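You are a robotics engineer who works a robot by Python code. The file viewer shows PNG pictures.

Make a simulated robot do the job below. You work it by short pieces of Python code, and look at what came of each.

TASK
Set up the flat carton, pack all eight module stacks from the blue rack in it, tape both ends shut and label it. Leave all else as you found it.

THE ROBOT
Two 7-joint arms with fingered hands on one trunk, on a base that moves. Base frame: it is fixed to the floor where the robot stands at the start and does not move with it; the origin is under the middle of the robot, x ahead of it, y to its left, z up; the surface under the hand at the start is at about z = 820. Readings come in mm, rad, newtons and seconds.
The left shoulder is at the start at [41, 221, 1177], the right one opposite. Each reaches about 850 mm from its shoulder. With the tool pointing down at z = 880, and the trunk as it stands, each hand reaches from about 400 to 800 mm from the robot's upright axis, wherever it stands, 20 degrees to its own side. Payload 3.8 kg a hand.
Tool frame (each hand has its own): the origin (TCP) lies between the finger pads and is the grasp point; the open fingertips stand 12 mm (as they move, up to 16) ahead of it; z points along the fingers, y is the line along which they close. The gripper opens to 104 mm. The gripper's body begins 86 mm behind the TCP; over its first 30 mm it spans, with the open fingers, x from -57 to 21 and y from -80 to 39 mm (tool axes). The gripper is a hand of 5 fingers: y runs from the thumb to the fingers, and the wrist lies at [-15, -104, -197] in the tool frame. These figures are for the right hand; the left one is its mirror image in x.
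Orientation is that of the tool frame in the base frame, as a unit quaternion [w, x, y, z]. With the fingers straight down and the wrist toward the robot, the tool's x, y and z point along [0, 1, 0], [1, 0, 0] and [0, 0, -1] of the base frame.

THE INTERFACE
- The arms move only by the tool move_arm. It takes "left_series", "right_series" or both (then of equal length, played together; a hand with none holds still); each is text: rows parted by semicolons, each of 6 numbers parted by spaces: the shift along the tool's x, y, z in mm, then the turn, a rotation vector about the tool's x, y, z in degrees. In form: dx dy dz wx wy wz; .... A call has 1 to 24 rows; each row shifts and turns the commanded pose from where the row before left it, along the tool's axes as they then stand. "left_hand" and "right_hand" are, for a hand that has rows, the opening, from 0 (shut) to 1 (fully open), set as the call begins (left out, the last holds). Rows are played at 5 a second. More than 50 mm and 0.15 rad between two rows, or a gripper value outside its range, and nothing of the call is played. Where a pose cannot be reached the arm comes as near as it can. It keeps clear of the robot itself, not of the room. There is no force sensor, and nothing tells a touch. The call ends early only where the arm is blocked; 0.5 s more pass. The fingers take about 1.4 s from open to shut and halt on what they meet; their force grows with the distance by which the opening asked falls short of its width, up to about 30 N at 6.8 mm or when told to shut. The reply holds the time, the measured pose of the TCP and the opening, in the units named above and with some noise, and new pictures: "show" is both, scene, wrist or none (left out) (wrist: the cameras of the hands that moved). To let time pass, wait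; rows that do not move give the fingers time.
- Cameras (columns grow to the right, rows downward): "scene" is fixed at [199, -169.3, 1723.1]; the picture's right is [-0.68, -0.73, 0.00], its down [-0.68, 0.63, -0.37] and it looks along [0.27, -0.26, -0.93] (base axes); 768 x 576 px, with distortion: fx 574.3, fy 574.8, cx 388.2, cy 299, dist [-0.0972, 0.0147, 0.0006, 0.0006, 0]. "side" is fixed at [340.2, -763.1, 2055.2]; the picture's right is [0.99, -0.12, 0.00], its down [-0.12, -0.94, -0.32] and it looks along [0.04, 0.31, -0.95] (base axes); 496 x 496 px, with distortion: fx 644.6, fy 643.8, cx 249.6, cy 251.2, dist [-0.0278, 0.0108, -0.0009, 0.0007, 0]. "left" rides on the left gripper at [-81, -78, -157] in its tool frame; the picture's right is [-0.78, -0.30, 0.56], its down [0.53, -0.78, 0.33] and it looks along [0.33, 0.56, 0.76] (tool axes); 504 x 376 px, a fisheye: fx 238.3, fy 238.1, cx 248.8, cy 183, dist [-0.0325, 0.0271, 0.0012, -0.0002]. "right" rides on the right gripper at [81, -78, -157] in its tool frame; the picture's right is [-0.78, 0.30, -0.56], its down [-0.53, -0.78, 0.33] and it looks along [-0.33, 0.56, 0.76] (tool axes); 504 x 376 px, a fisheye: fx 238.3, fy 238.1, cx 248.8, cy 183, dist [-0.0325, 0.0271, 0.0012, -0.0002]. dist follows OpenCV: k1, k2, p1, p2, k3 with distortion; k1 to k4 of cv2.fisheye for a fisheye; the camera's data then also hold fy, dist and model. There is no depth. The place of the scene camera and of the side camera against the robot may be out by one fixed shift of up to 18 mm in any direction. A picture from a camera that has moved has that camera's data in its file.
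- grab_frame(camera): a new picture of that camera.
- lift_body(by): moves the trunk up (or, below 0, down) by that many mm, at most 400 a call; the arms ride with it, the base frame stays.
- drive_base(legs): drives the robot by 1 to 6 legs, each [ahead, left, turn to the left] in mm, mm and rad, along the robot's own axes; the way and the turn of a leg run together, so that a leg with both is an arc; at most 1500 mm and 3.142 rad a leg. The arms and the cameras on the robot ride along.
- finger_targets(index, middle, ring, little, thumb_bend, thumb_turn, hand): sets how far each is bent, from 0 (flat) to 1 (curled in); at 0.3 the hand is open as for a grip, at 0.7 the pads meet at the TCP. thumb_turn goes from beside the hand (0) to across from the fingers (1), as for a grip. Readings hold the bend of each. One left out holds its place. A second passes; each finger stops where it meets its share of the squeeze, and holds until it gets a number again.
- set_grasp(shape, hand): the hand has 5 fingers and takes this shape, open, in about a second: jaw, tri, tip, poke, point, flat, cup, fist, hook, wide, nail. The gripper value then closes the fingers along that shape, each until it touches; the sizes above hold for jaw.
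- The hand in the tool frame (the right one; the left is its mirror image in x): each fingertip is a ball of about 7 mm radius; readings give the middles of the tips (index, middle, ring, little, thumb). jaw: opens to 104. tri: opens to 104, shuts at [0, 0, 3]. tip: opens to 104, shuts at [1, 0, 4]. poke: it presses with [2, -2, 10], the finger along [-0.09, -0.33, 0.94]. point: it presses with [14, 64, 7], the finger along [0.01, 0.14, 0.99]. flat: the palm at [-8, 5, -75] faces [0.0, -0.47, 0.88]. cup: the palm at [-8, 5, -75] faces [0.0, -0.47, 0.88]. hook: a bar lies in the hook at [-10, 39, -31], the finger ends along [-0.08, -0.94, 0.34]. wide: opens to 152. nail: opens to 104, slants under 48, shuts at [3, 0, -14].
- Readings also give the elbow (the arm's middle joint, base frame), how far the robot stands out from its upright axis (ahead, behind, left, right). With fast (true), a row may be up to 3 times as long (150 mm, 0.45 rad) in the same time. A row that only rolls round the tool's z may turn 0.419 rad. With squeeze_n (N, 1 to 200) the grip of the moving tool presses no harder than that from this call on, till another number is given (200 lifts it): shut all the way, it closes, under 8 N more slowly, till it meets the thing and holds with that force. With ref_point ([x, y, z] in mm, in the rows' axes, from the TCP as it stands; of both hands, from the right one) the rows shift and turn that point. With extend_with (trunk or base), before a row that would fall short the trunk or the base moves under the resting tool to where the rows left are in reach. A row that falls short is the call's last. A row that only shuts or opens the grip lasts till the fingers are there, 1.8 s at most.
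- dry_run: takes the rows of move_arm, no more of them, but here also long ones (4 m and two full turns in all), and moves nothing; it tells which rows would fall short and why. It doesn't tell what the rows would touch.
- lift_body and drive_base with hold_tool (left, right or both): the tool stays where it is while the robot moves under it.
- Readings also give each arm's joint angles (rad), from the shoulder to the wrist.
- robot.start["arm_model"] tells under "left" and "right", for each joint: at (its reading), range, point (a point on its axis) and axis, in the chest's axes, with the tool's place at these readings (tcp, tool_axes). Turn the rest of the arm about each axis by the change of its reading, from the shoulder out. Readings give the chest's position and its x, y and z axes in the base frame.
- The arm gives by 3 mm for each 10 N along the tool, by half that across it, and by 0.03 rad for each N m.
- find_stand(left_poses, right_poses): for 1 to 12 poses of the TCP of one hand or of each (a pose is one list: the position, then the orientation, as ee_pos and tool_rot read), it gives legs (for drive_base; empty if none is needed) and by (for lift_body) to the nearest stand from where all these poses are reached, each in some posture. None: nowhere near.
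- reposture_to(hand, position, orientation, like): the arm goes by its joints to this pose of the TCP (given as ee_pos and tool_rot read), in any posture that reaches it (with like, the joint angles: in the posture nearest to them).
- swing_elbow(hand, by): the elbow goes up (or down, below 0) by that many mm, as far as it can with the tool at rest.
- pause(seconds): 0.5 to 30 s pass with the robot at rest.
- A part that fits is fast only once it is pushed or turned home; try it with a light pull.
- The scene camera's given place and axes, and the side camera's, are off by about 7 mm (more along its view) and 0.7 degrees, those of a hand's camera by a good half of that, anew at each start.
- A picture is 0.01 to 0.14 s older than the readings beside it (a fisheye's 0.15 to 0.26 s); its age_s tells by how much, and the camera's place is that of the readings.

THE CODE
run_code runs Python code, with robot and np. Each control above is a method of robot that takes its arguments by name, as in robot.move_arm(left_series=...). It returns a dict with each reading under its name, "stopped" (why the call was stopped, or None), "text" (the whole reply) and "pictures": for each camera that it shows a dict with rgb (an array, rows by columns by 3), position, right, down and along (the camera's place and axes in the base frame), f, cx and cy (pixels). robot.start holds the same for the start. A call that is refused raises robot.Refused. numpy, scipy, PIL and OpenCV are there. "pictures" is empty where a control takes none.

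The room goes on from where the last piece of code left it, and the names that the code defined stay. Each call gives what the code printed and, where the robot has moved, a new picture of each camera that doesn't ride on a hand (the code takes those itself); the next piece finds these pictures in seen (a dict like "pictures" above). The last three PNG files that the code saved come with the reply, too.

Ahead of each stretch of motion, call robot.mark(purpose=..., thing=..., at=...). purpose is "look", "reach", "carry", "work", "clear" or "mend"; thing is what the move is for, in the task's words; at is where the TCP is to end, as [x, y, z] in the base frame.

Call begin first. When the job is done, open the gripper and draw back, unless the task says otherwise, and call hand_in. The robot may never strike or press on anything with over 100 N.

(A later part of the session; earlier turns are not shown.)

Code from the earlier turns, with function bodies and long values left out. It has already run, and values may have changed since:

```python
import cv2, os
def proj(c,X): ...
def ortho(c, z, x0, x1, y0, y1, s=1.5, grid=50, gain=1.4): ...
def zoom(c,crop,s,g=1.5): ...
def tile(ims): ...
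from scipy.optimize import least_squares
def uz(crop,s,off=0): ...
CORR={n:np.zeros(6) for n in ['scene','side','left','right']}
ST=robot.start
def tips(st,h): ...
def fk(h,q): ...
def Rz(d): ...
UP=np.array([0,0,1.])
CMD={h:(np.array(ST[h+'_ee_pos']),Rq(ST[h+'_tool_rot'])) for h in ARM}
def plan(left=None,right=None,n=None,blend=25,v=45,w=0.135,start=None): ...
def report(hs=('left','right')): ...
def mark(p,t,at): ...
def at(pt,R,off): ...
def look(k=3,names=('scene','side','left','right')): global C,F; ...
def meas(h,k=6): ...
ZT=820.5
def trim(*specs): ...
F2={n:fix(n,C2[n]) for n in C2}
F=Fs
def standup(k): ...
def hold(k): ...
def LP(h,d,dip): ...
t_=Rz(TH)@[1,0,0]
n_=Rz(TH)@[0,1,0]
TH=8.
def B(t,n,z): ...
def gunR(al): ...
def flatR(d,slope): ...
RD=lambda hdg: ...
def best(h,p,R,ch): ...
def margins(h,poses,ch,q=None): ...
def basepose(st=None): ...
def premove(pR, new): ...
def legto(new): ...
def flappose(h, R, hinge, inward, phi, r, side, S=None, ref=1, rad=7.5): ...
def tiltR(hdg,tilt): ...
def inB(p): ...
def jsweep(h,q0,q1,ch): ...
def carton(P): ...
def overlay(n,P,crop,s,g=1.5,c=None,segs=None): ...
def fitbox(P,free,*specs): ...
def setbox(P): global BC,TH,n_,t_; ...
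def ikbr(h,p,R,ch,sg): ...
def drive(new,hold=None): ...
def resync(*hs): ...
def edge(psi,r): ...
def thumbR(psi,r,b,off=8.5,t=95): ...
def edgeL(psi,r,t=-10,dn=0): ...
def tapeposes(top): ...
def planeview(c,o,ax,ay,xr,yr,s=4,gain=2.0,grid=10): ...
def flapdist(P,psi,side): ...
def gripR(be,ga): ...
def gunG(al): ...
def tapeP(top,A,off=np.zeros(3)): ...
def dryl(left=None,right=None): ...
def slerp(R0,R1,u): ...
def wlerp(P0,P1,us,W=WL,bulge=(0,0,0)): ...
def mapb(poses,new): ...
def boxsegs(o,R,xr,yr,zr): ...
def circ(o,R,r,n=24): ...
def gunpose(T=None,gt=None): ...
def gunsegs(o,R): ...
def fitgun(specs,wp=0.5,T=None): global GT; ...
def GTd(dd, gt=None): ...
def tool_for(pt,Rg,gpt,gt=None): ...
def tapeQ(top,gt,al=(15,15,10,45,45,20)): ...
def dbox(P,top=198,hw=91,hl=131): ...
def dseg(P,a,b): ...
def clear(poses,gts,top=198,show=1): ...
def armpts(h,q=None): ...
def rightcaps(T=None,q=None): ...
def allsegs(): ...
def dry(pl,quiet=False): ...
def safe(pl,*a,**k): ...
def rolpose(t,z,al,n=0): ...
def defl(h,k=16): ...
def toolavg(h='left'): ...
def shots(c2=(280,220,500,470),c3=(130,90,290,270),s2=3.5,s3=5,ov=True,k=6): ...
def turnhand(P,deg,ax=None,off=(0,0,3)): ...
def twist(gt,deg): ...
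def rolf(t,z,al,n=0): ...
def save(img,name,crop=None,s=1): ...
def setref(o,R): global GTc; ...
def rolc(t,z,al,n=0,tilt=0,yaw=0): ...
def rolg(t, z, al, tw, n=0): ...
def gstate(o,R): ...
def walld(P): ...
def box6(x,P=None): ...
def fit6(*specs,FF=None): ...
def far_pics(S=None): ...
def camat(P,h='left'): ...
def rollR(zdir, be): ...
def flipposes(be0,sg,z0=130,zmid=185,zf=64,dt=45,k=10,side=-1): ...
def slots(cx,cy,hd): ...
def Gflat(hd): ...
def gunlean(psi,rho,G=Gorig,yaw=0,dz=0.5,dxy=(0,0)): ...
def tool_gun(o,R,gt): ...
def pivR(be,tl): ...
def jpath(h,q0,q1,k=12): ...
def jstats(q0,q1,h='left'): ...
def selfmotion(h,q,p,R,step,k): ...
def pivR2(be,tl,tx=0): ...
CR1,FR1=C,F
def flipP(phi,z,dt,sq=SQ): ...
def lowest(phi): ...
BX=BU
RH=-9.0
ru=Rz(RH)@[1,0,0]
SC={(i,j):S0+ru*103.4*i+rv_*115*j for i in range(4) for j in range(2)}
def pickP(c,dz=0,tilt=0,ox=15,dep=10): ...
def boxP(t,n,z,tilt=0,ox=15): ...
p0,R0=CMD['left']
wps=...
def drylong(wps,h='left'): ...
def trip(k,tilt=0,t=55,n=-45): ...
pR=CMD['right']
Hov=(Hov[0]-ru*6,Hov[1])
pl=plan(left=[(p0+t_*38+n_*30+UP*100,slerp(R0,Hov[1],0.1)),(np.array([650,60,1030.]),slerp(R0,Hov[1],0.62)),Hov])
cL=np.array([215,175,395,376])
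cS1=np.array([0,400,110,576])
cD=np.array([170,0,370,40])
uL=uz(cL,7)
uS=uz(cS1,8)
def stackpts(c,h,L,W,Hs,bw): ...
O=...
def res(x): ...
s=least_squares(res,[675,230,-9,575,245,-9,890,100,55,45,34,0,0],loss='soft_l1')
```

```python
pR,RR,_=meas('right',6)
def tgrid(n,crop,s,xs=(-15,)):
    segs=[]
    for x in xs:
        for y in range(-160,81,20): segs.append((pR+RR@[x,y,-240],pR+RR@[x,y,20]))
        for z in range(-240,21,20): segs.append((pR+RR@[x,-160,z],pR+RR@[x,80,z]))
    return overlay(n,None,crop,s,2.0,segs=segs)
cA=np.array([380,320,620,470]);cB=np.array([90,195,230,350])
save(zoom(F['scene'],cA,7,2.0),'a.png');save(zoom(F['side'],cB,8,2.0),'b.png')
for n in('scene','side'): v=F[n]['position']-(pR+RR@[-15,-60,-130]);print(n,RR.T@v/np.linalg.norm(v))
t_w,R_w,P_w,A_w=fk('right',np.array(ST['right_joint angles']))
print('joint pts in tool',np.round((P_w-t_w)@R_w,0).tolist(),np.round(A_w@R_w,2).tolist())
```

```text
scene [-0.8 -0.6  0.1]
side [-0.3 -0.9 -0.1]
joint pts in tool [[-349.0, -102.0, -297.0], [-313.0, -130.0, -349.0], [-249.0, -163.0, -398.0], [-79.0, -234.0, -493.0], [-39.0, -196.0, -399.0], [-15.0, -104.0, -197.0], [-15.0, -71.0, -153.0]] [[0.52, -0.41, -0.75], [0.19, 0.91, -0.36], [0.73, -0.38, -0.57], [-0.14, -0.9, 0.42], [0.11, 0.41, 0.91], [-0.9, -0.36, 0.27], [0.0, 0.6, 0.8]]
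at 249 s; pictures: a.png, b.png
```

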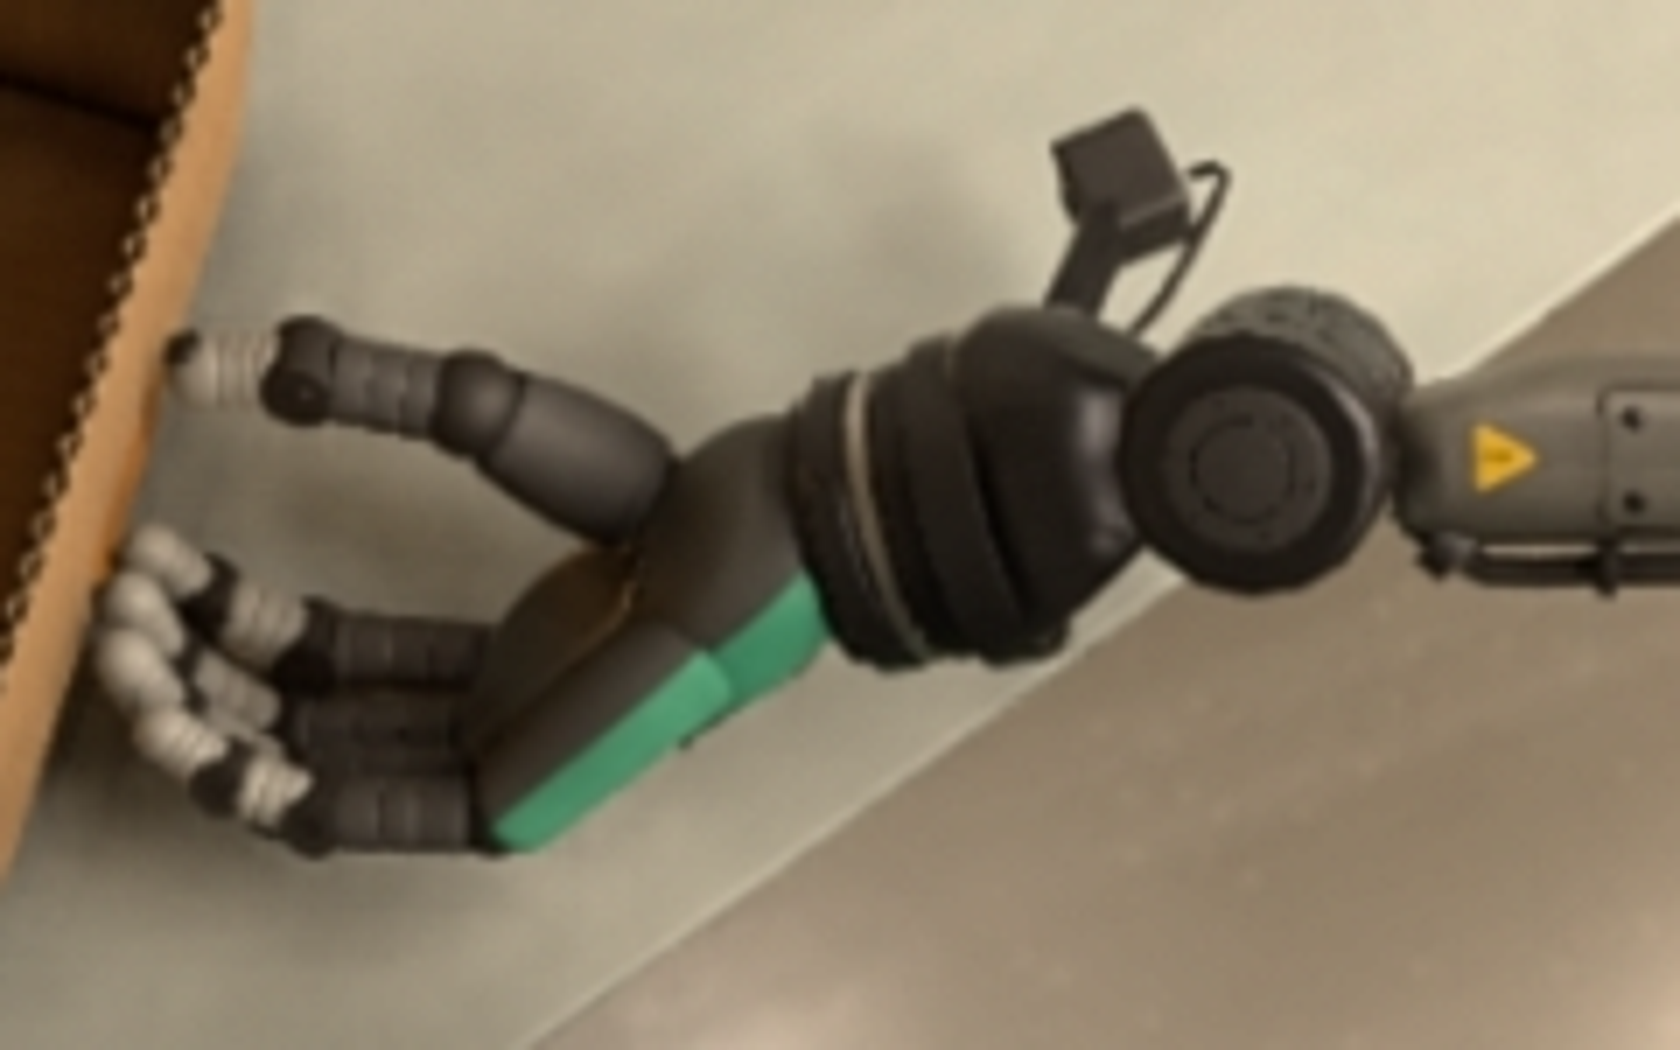

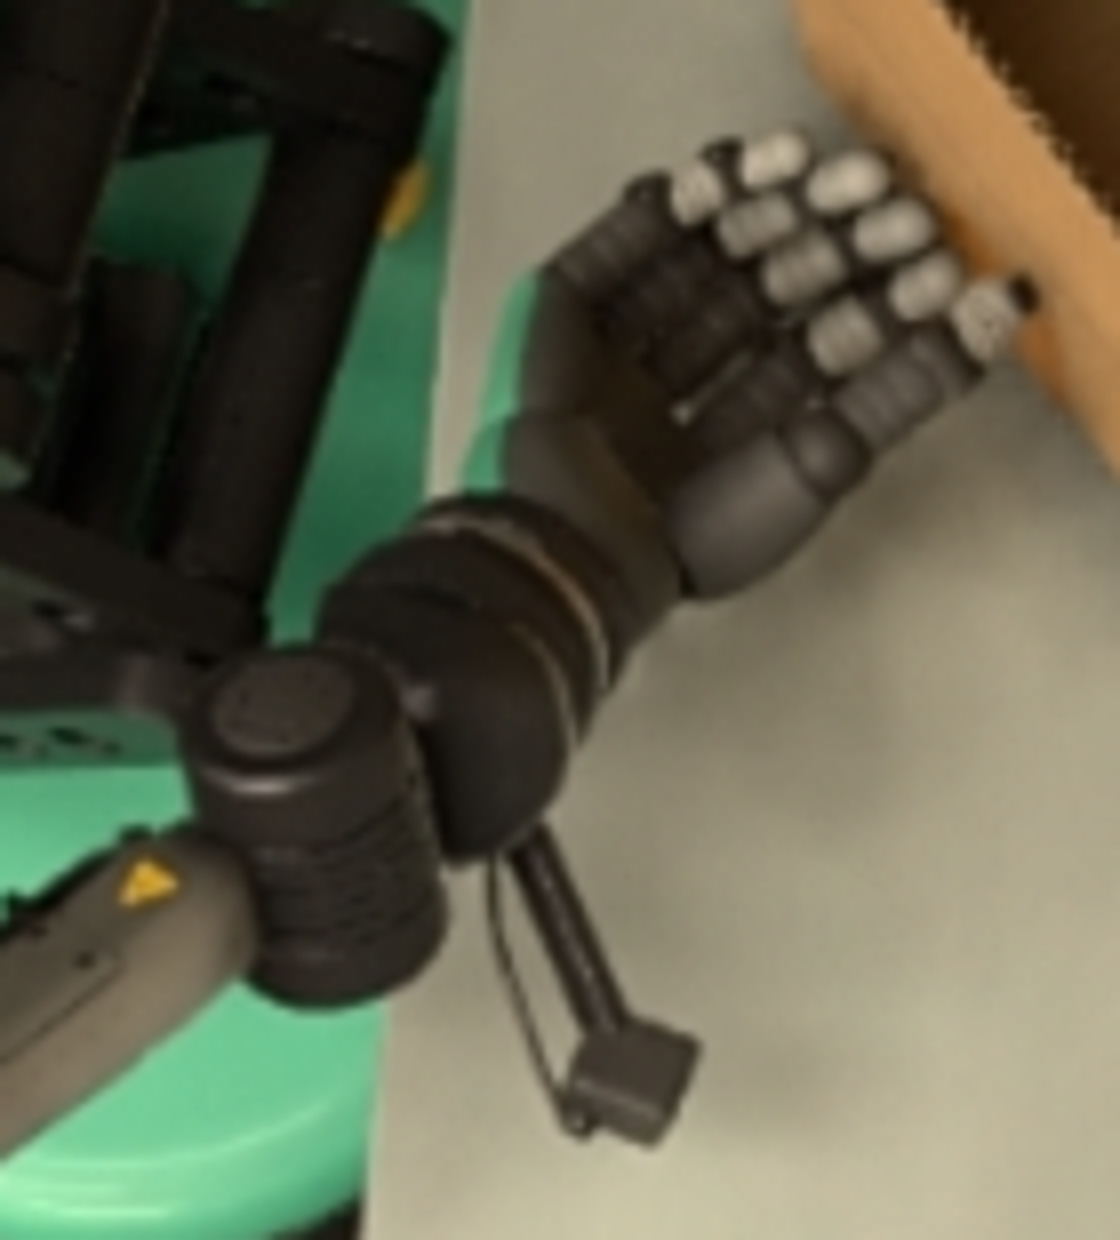

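```python
from scipy import ndimage as ndi
def band(c,c0,z=None,h=RH,s=4,show=False):
    # centre, heading, size of the bright top of the paper band, on the plane z
    z=c0[2] if z is None else z;u=Rz(h)@[1,0,0];v=Rz(h)@[0,1,0];o=np.array([c0[0],c0[1],z])
    a=np.arange(-45,45,1/s);b=np.arange(-36,36,1/s);Bv,Av=np.meshgrid(b,a)
    uv=proj(c,o+Av.reshape(-1,1)*u+Bv.reshape(-1,1)*v).astype('f4')
    im=cv2.remap(c['rgb'],uv[:,0].reshape(Av.shape),uv[:,1].reshape(Av.shape),cv2.INTER_CUBIC).astype(float);g=im[...,0]
    return g,a,b,o,u,v,im
def edges(c,c0,z=None,h=RH):
    g,a,b,o,u,v,im=band(c,c0,z,h);g=ndi.gaussian_filter(g,1.5);gv=np.gradient(g,axis=1);gu=np.gradient(g,axis=0)
    def peak(p,x,lo,hi):
        m=(x>=lo)&(x<=hi);i=np.flatnonzero(m)[np.argmax(p[m])];w=np.clip(p[max(i-5,0):i+6]-p[i]*0.6,0,None);return (x[max(i-5,0):i+6]*w).sum()/w.sum()
    out={}
    for nm,sg,lo,hi in(('r',1,-27,-8),('l',-1,8,27)):
        A=np.arange(-16,17,4);E=[peak(sg*gv[abs(a-x)<2].mean(0),b,lo,hi) for x in A];out[nm]=np.polyfit(A,E,1)
    for nm,sg,lo,hi in(('n',1,-35,-19),('f',-1,19,35)):
        m=(out['r'][1]+out['l'][1])/2;A=m+np.arange(-9,10,3);E=[peak(sg*gu[:,abs(b-x)<1.5].mean(1),a,lo,hi) for x in A];out[nm]=np.polyfit(A-m,E,1)
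    cu=(out['n'][1]+out['f'][1])/2;sl=(out['r'][0]+out['l'][0])/2;cv_=(out['r'][1]+out['l'][1])/2+sl*cu
    return o+u*cu+v*cv_,h+np.degrees(np.arctan(sl)),out['f'][1]-out['n'][1],out['l'][1]-out['r'][1]
FH=F['left'];CH=C['left']
for z in (883,889,895):
    for nm,c in(('now',FH),('FR1',FR1['left']),('F2',F2['left'])):
        print(z,nm,[ (np.round(e[0][:2],1).tolist(),round(e[1],1),round(e[2],1),round(e[3],1)) for e in [edges(c,np.array(c0),z) for c0 in ([676,230,889],[574,246,889])]])
save(tile([np.clip(band(c,np.array(c0))[-1]*1.5,0,255).astype('u1')[::-1,::-1] for c in (FH,FR1['left'],F2['left']) for c0 in ([676,230,889],[574,246,889])]),'a.png')
print(CORR)
```

```text
883 now [([675.4, 235.9], np.float64(-9.3), np.float64(65.3), np.float64(35.3)), ([573.8, 251.9], np.float64(-9.0), np.float64(57.6), np.float64(35.0))]
883 FR1 [([680.8, 231.0], np.float64(-9.6), np.float64(59.9), np.float64(35.4)), ([576.0, 248.4], np.float64(-8.8), np.float64(60.9), np.float64(34.9))]
883 F2 [([678.7, 239.7], np.float64(-9.1), np.float64(59.4), np.float64(35.1)), ([574.2, 256.2], np.float64(-9.0), np.float64(59.2), np.float64(35.1))]
889 now [([672.8, 233.6], np.float64(-9.4), np.float64(63.4), np.float64(34.4)), ([573.8, 249.2], np.float64(-8.9), np.float64(56.1), np.float64(34.1))]
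889 FR1 [([675.8, 228.2], np.float64(-9.8), np.float64(57.4), np.float64(34.8)), ([572.7, 245.1], np.float64(-9.2), np.float64(58.3), np.float64(34.3))]
889 F2 [([677.8, 237.0], np.float64(-9.5), np.float64(58.3), np.float64(34.9)), ([574.9, 253.8], np.float64(-8.7), np.float64(58.7), np.float64(35.0))]
895 now [([672.5, 231.0], np.float64(-9.4), np.float64(57.0), np.float64(33.5)), ([573.7, 246.5], np.float64(-8.9), np.float64(54.6), np.float64(33.2))]
895 FR1 [([670.4, 225.4], np.float64(-10.1), np.float64(55.5), np.float64(34.1)), ([569.2, 241.8], np.float64(-9.0), np.float64(55.9), np.float64(33.7))]
895 F2 [([676.4, 232.2], np.float64(-9.9), np.float64(57.4), np.float64(34.4)), ([575.0, 248.9], np.float64(-9.2), np.float64(57.6), np.float64(34.5))]
{'scene': array([-4.1,  6.4, -5. ,  0.1,  0.6, -0.2]), 'side': array([-0.3,  9.9, -0.8, -0.3, -0.4, -0.3]), 'left': array([-1.8, -0.8,  4.2, -0.6,  0.2, -0.2]), 'right': array([ 1.5, -2.9, -2.5,  0.1, -0.6, -0.3])}
at 249 s; pictures: a.png
```

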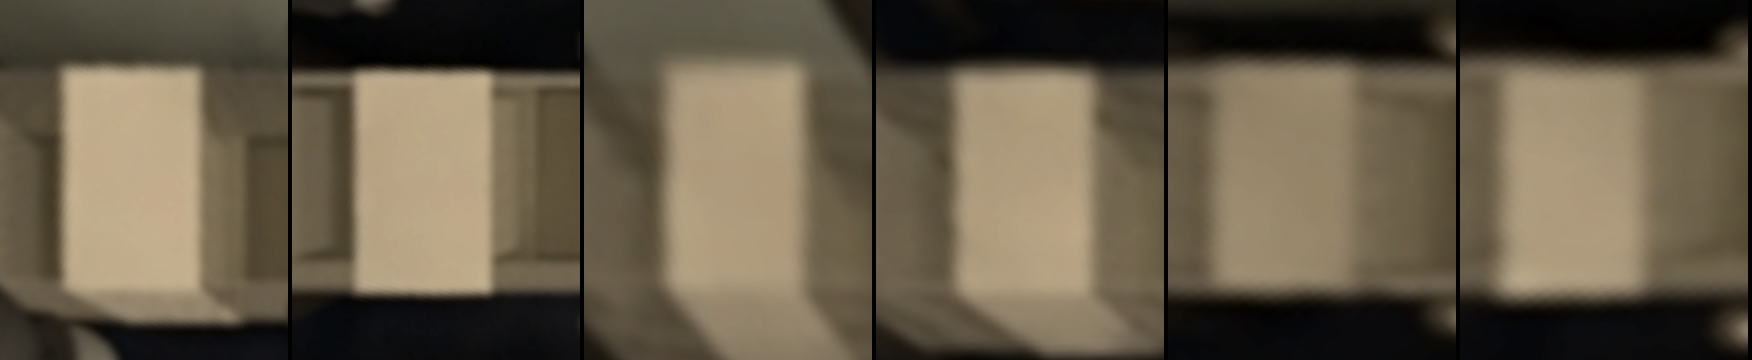

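```python
ZS=887.5;SW,SL,SH_=55.5,104.5,36.0;TAU=12;OX=17;DEP=16
def handS(w):
    h=w/2+7;S=[];b=24-18*np.clip(w/104,0,1)
    for x,dz in((-6,0),(11,0),(28,-3),(44,-17)):
        S+=[(x,h,3.5+dz,7),(x,h+b*.47,-12+dz*.9,8),(x,h+b,-33+dz*.6,9),(x*1.05,(h+b+32)/2,-52,9.5),(x*1.08,32,-72,11)]
    S+=[(0,-h,3,7.5),(0,-h-5,-22,10),(0,-h-4,-50,12),(0,-(h+30)/2,-70,15),(0,-30,-88,17),(0,8,-88,20),(35,8,-88,20),(15,-20,-100,27)]
    for c,r in(((15,-45,-118),31),((15,-57,-134),34),((15,-71,-153),37)):
        for a in np.radians(np.arange(0,360,30)): S.append((*(np.array(c)+(r-5)*(np.cos(a)*np.array([1,0,0])+np.sin(a)*np.array([0,.8,-.6]))),5))
    S+=[(15,-104,-197,44),(-85,-85,-166,19)]+[(x,-75+(x+20)*.13,-160+(x+20)*.06,5) for x in(-25,-35,-45,-55,-65)]
    return np.array(S,float)
def dwalls(P,w,top=193,stack=None):
    S=handS(w);X=np.array([inB(p) for p in P[0]+S[:,:3]@P[1].T]);r=S[:,3];o={}
    for nm,ax,sg in(('far',0,1),('near',0,-1),('left',1,1),('right',1,-1)):
        half=(130.3,90.4);d=np.c_[np.maximum(abs(X[:,ax]-sg*half[ax])-1.5,0),np.maximum(abs(X[:,1-ax])-half[1-ax],0),np.maximum(X[:,2]-top,0)]
        d=np.linalg.norm(d,axis=1)-r;i=d.argmin();o[nm]=(round(d[i],1),S[i,:3].round().astype(int).tolist())
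    return o
def gripP(c,h,tau=TAU,ox=OX,dep=DEP):
    R=tiltR(h,tau);return (np.array(c,float)-UP*dep-R[:,2]*3.5-R[:,0]*ox,R)
def putP(t,n,layer,dz=0,tau=TAU): return gripP(B(t,n,6+SH_*layer+dz),TH-90,tau)
for t,n,la in((62,8,1),(62,14,1),(-62,8,1),(62,-20,1),(-62,-20,1),(62,25,2),(-62,25,2),(-62,-20,2)):
    print((t,n,la),dwalls(putP(t,n,la),62))
FT=lambda w:np.array([11,w/2+7,3.5])
def rakeP(t,nf,layer,tau,w=62,dep=21):   # nf: n of the fingertip centres
    R=tiltR(TH-90,tau);return at(B(t+11-OX,nf,6+SH_*layer-dep),R,FT(w))
for nf,ta in((-28,12),(-22,22),(-5,32),(10,38),(22,43)): print(nf,ta,dwalls(rakeP(62,nf,1,ta),62), 'thumb z',(rakeP(62,nf,1,ta)[0]+rakeP(62,nf,1,ta)[1]@[0,-38,3])[2]-ZT)
```

```text
(62, 8, 1) {'far': (np.float64(25.3), [48, 32, -72]), 'near': (np.float64(71.3), [-85, -85, -166]), 'left': (np.float64(10.0), [15, -97, -134]), 'right': (np.float64(28.0), [44, 51, -43])}
(62, 14, 1) {'far': (np.float64(25.3), [48, 32, -72]), 'near': (np.float64(71.3), [-85, -85, -166]), 'left': (np.float64(4.0), [15, -97, -134]), 'right': (np.float64(34.0), [44, 51, -43])}
(-62, 8, 1) {'far': (np.float64(149.3), [48, 32, -72]), 'near': (np.float64(6.7), [-45, -78, -162]), 'left': (np.float64(10.0), [15, -97, -134]), 'right': (np.float64(28.0), [44, 51, -43])}
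(62, -20, 1) {'far': (np.float64(25.3), [48, 32, -72]), 'near': (np.float64(71.3), [-85, -85, -166]), 'left': (np.float64(26.4), [15, -104, -197]), 'right': (np.float64(0.0), [44, 51, -43])}
(-62, -20, 1) {'far': (np.float64(149.3), [48, 32, -72]), 'near': (np.float64(6.7), [-45, -78, -162]), 'left': (np.float64(26.4), [15, -104, -197]), 'right': (np.float64(0.0), [44, 51, -43])}
(62, 25, 2) {'far': (np.float64(25.3), [48, 32, -72]), 'near': (np.float64(84.1), [-85, -85, -166]), 'left': (np.float64(5.9), [15, -80, -117]), 'right': (np.float64(45.0), [44, 51, -43])}
(-62, 25, 2) {'far': (np.float64(149.3), [48, 32, -72]), 'near': (np.float64(29.8), [0, 8, -88]), 'left': (np.float64(5.9), [15, -80, -117]), 'right': (np.float64(45.0), [44, 51, -43])}
(-62, -20, 2) {'far': (np.float64(149.3), [48, 32, -72]), 'near': (np.float64(29.8), [0, 8, -88]), 'left': (np.float64(43.9), [15, -97, -134]), 'right': (np.float64(0.0), [44, 51, -43])}
-28 12 {'far': (np.float64(25.3), [48, 32, -72]), 'near': (np.float64(71.9), [-85, -85, -166]), 'left': (np.float64(8.8), [15, -97, -134]), 'right': (np.float64(29.2), [44, 51, -43])} thumb z 37.290362302516655
-22 22 {'far': (np.float64(25.3), [48, 32, -72]), 'near': (np.float64(75.1), [-85, -85, -166]), 'left': (np.float64(33.0), [15, -97, -134]), 'right': (np.float64(28.1), [44, 51, -43])} thumb z 49.93369302689268
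-5 32 {'far': (np.float64(25.3), [48, 32, -72]), 'near': (np.float64(77.2), [-85, -85, -166]), 'left': (np.float64(22.2), [0, -38, 3]), 'right': (np.float64(38.0), [12, 32, -72])} thumb z 61.697888129801754
10 38 {'far': (np.float64(25.3), [48, 32, -72]), 'near': (np.float64(77.3), [-85, -85, -166]), 'left': (np.float64(11.8), [0, -38, 3]), 'right': (np.float64(46.1), [12, 32, -72])} thumb z 68.18427750155342
22 43 {'far': (np.float64(25.3), [48, 32, -72]), 'near': (np.float64(76.8), [-85, -85, -166]), 'left': (np.float64(4.2), [0, -38, 3]), 'right': (np.float64(48.8), [15, -45, -172])} thumb z 73.19755221555943
at 249 s; pictures: none, as the robot has not moved
```

```python
c30=np.array([677,233.3,ZS]);RH=-9.2;ru=Rz(RH)@[1,0,0];rv_=Rz(RH)@[0,1,0]
G=gripP(c30,RH);GP=G
pl=plan(left=[(G[0]+UP*38,G[1]),G],v=30)
mark('reach','module stack',G[0]);safe(pl)
look(4)
def stacksegs(c,h=None,R=None):
    R=Rz(h) if R is None else R;X={};E=[]
    for a in(-1,1):
        for b in(-1,1):
            for z in(0,1): X[a,b,z]=c+R@[a*SW/2,b*SL/2,-z*SH_]
    for k in X:
        for i in range(3):
            k2=list(k);k2[i]=1
            if tuple(k2)!=k: E.append((X[k],X[tuple(k2)]))
    for b in(-17.2,17.2): E.append((c+R@[-SW/2,b,0],c+R@[SW/2,b,0]))
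    return E
print([np.round([(x-c30)@ru,(x-c30)@rv_,x[2]-ZS],1).tolist() for x in tips(ST,'left')])
save(tile([overlay('left',None,np.array([140,100,350,330]),5,1.8,segs=stacksegs(c30,RH)),zoom(F['scene'],np.array([0,380,110,520]),6,2.0)]),'a.png')
```

```text
left tcp [674.  216.5 875.7] err [-1.   0.1  0.8] rot [-0.3  0.1  0.1] w 76.9 q [0.97, 1.17, -0.81, 1.14, 1.27, -1.12, 0.08]
[[42.9, -23.3, -24.4], [43.3, -6.3, -25.2], [45.1, 11.0, -20.9], [45.5, 25.2, -8.1], [-46.1, -17.3, -5.2]]
at 250 s; pictures: scene, side, a.png
```

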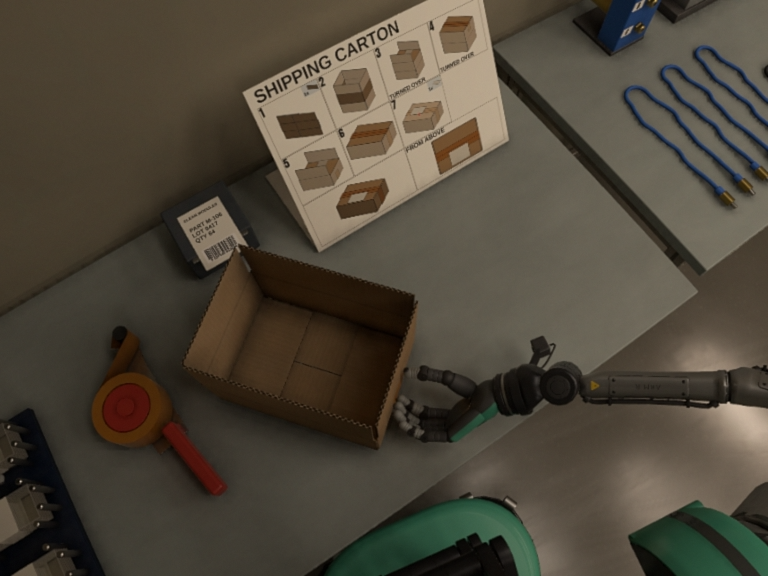

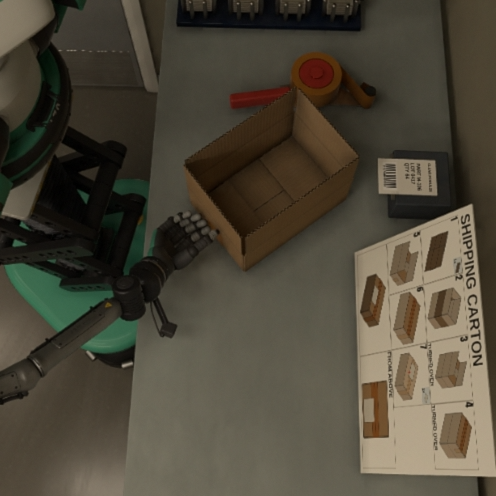

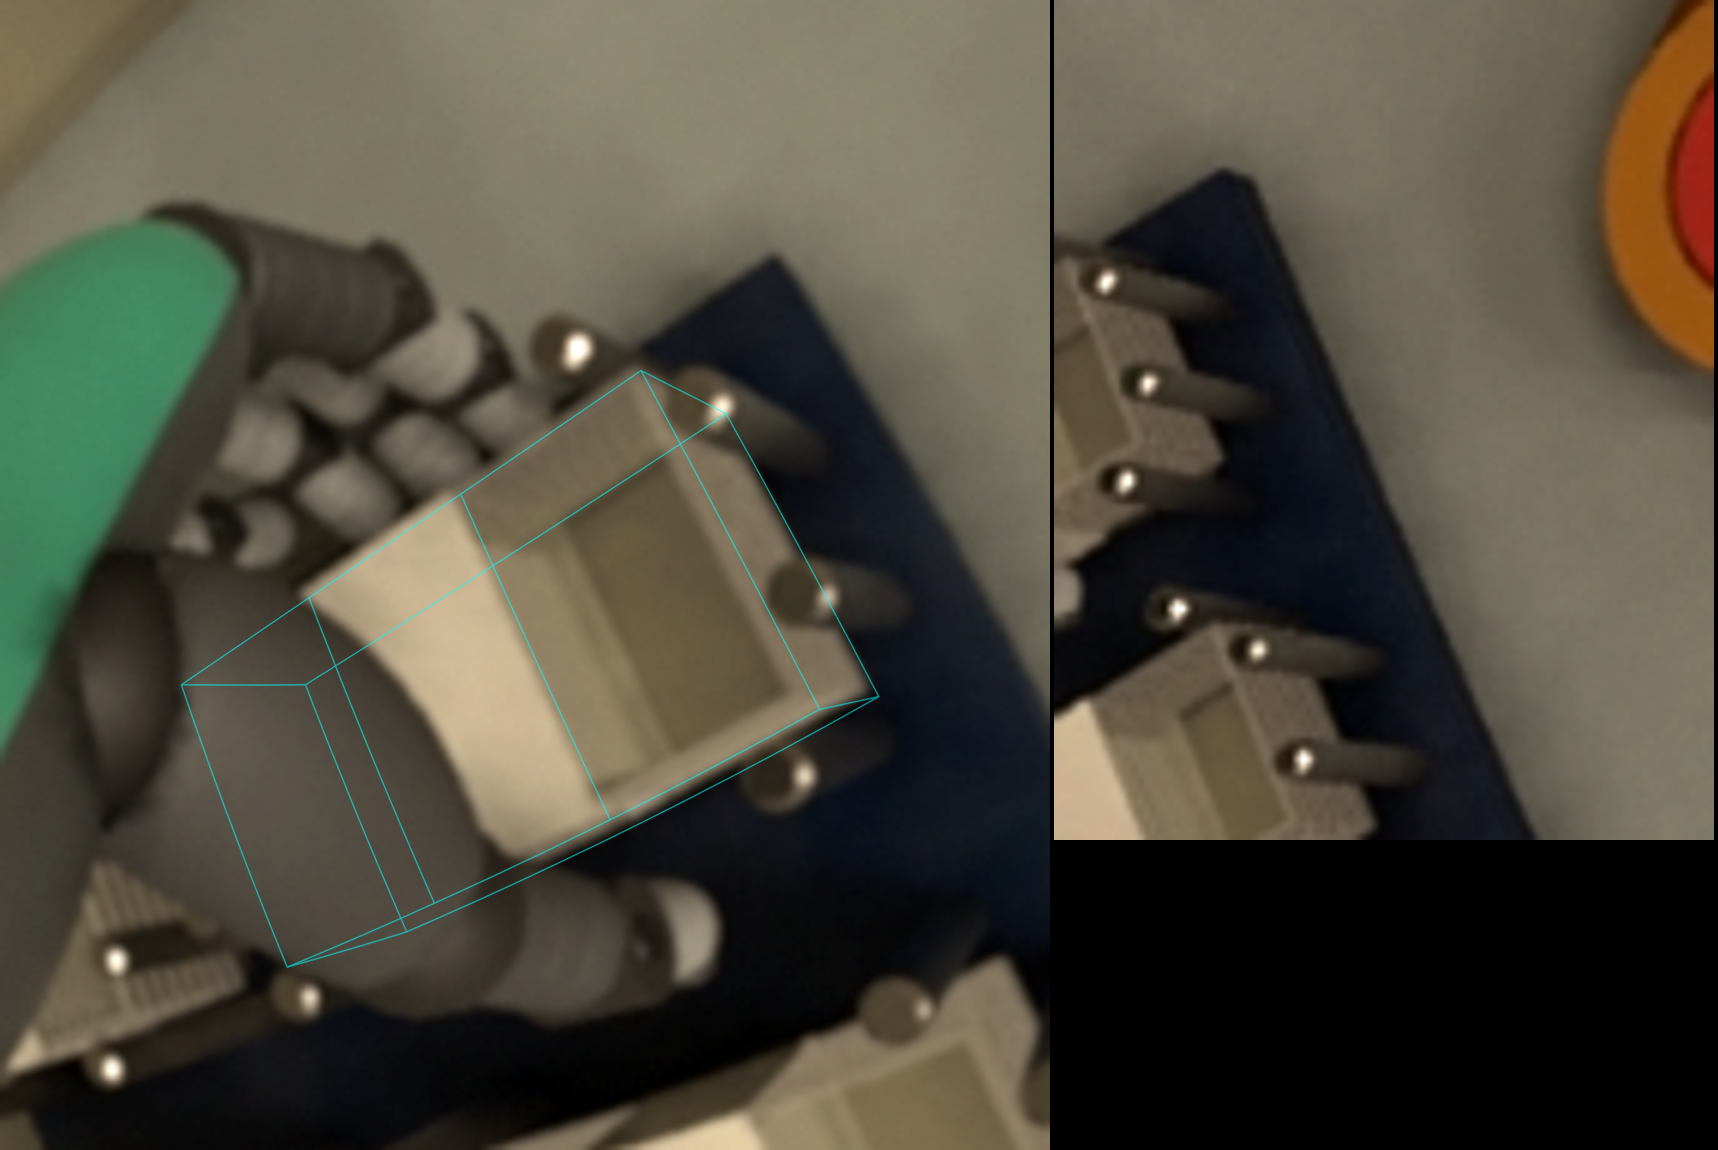

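```python
def carry_wps(G,Ptop):
    up=(G[0]+UP*62,G[1]);n0=inB(G[0])[1]
    e=inB(Ptop[0]);mid=B(e[0]+(inB(G[0])[0]-e[0])*0.3,165,e[2]+6)
    return [up,(mid,slerp(G[1],Ptop[1],0.78)),Ptop]
Ptop=putP(62,7,1,200)
pl=plan(left=carry_wps(G,Ptop),blend=35)
pl['left']=[G,(G[0]+UP*10,G[1])]+pl['left']
def stack_in(P): 
    R0=tiltR(0,TAU);M=P[1]@R0.T;c=P[0]+P[1][:,2]*3.5+P[1][:,0]*OX+M@(UP*DEP);return c,M
def stack_corners(P):
    c,M=stack_in(P);return np.array([c+M@[a*SW/2,b*SL/2,-z*SH_] for a in(-1,1) for b in(-1,0,1) for z in(0,1)])
print(len(pl['left']),[round(dbox(stack_corners(P),193)) for P in pl['left']])
print([(np.round(P[0]-G[0]).astype(int).tolist()) for P in pl['left'][:6]])
mark('carry','module stack',putP(62,7,1)[0])
safe(pl,lh=0.3,squeeze_n=16)
look(4);defl('left')
print(ST['left_fingertips'])
c,M=stack_in(toolavg('left'))
save(tile([overlay('left',None,np.array([140,100,350,330]),4,1.8,segs=stacksegs(c,R=M)),overlay('scene',None,np.array([150,220,450,470]),3.2,1.6,segs=stacksegs(c,R=M))]),'a.png')
save(tile([overlay('left',BX,np.array([0,0,504,376]),2.2,1.8),overlay('side',None,np.array([160,40,380,290]),3.4,1.6,segs=stacksegs(c,R=M))]),'b.png')
```

```text
16 [305, 305, 305, 291, 257, 222, 181, 140, 100, 64, 38, 18, 16, 15, 14, 13]
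[[0, 0, 0], [0, 0, 10], [0, 0, 26], [-8, -12, 64], [-30, -43, 84], [-53, -75, 100]]
left tcp [ 490.  -208.6 1050.7] err [1.2 1.8 0.8] rot [-0.1 -0.1  0.2] w 48.2 q [1.37, 0.58, -0.92, 1.7, 1.23, -1.64, 0.24]
left give mm(t,n,z) [0.7 0.5 0.4] deg about(t,n,z) [-0.2 -0.   0.1]
[[-4.8, 32.2, 3.8], [12.1, 31.3, 3.6], [27.0, 31.7, -0.6], [42.8, 29.5, -13.5], [-0.6, -33.9, 2.9]]
at 254 s; pictures: scene, side, a.png, b.png
```

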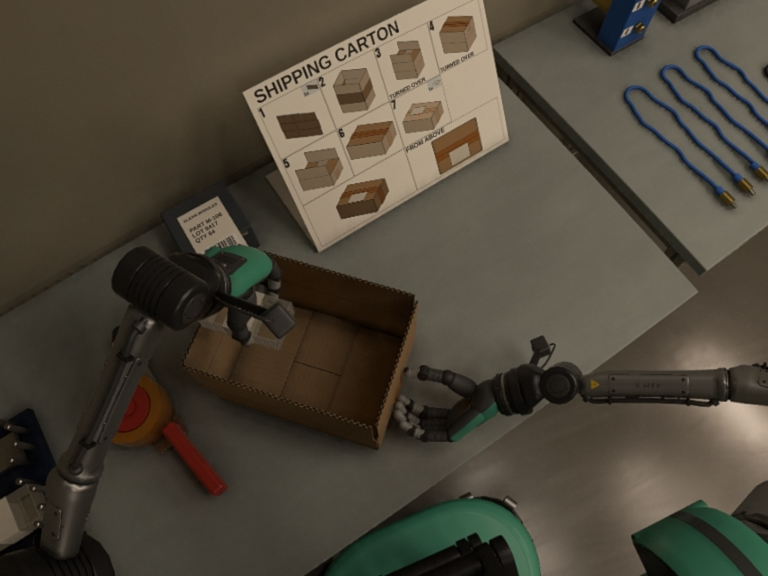

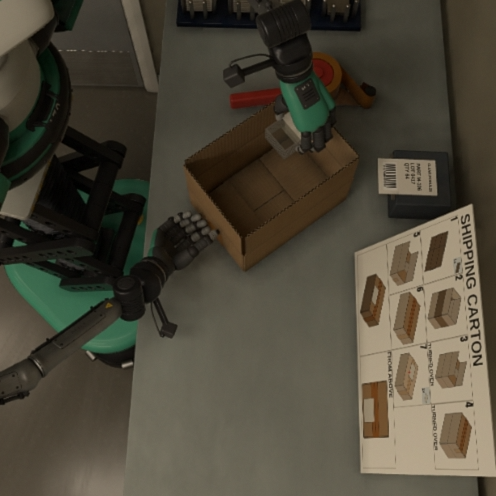

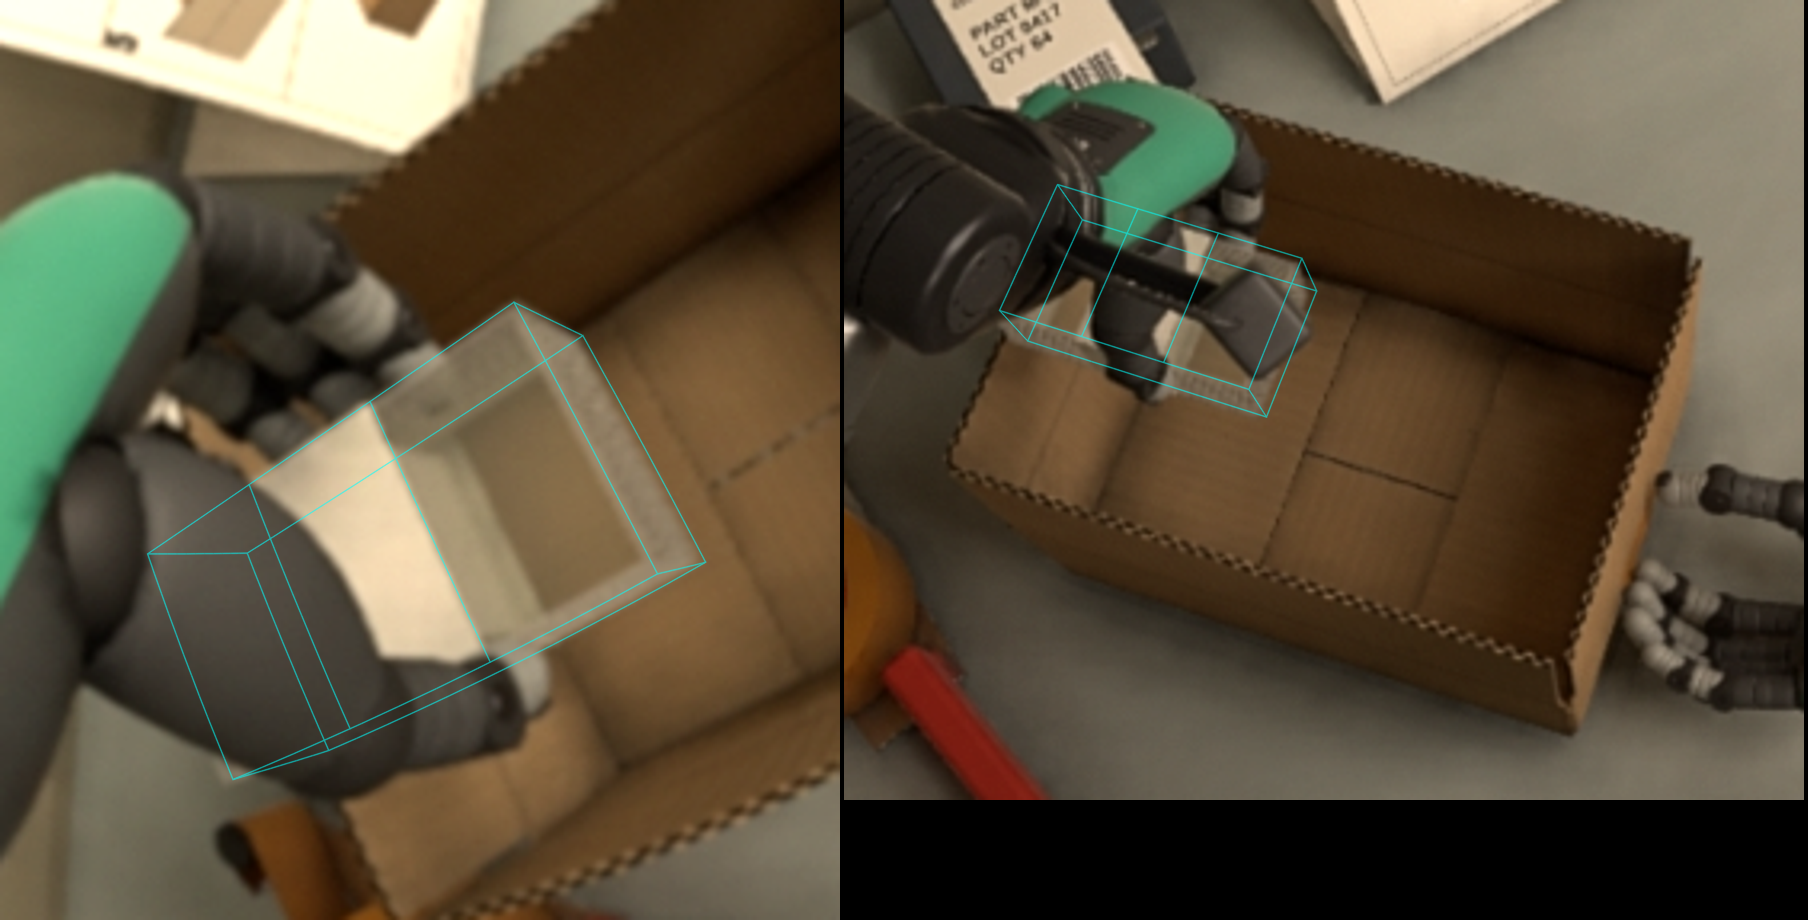

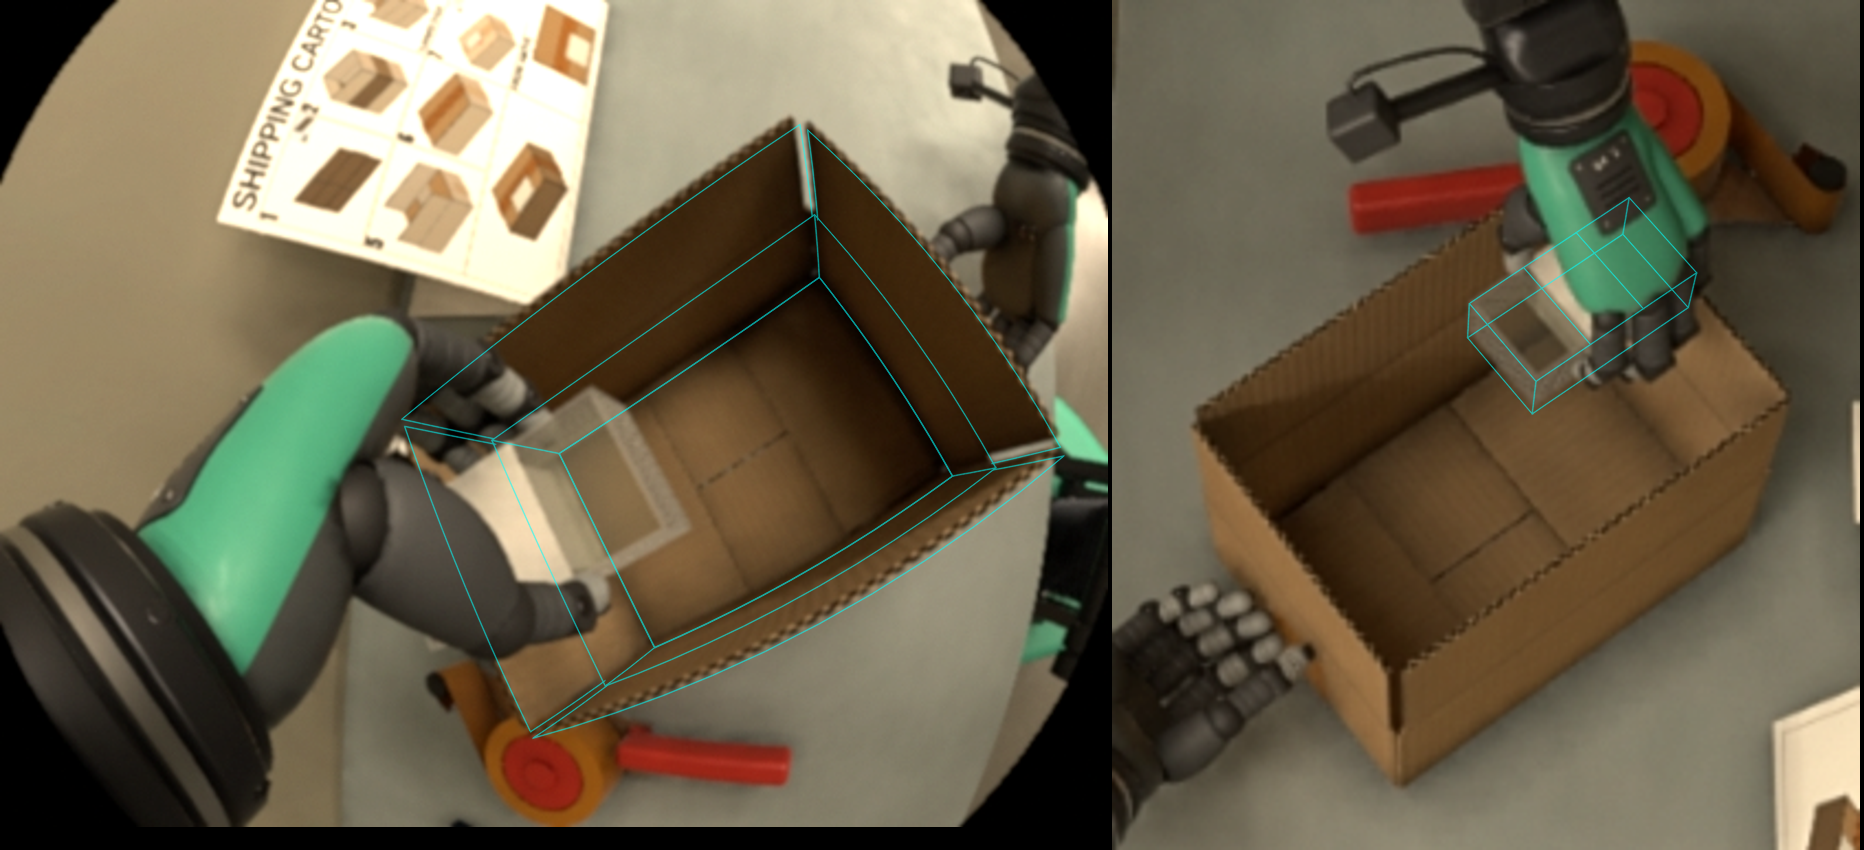

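```python
cW=np.array([215,40,504,350]);save(zoom(F['left'],cW,4.5,2.4),'a.png')
save(tile([planeview(F['left'],B(0,0,z),t_,-n_,(-150,150),(-110,110),3,2.6,20) for z in (6,191)]),'b.png')
```

```text
at 254 s; pictures: a.png, b.png
```

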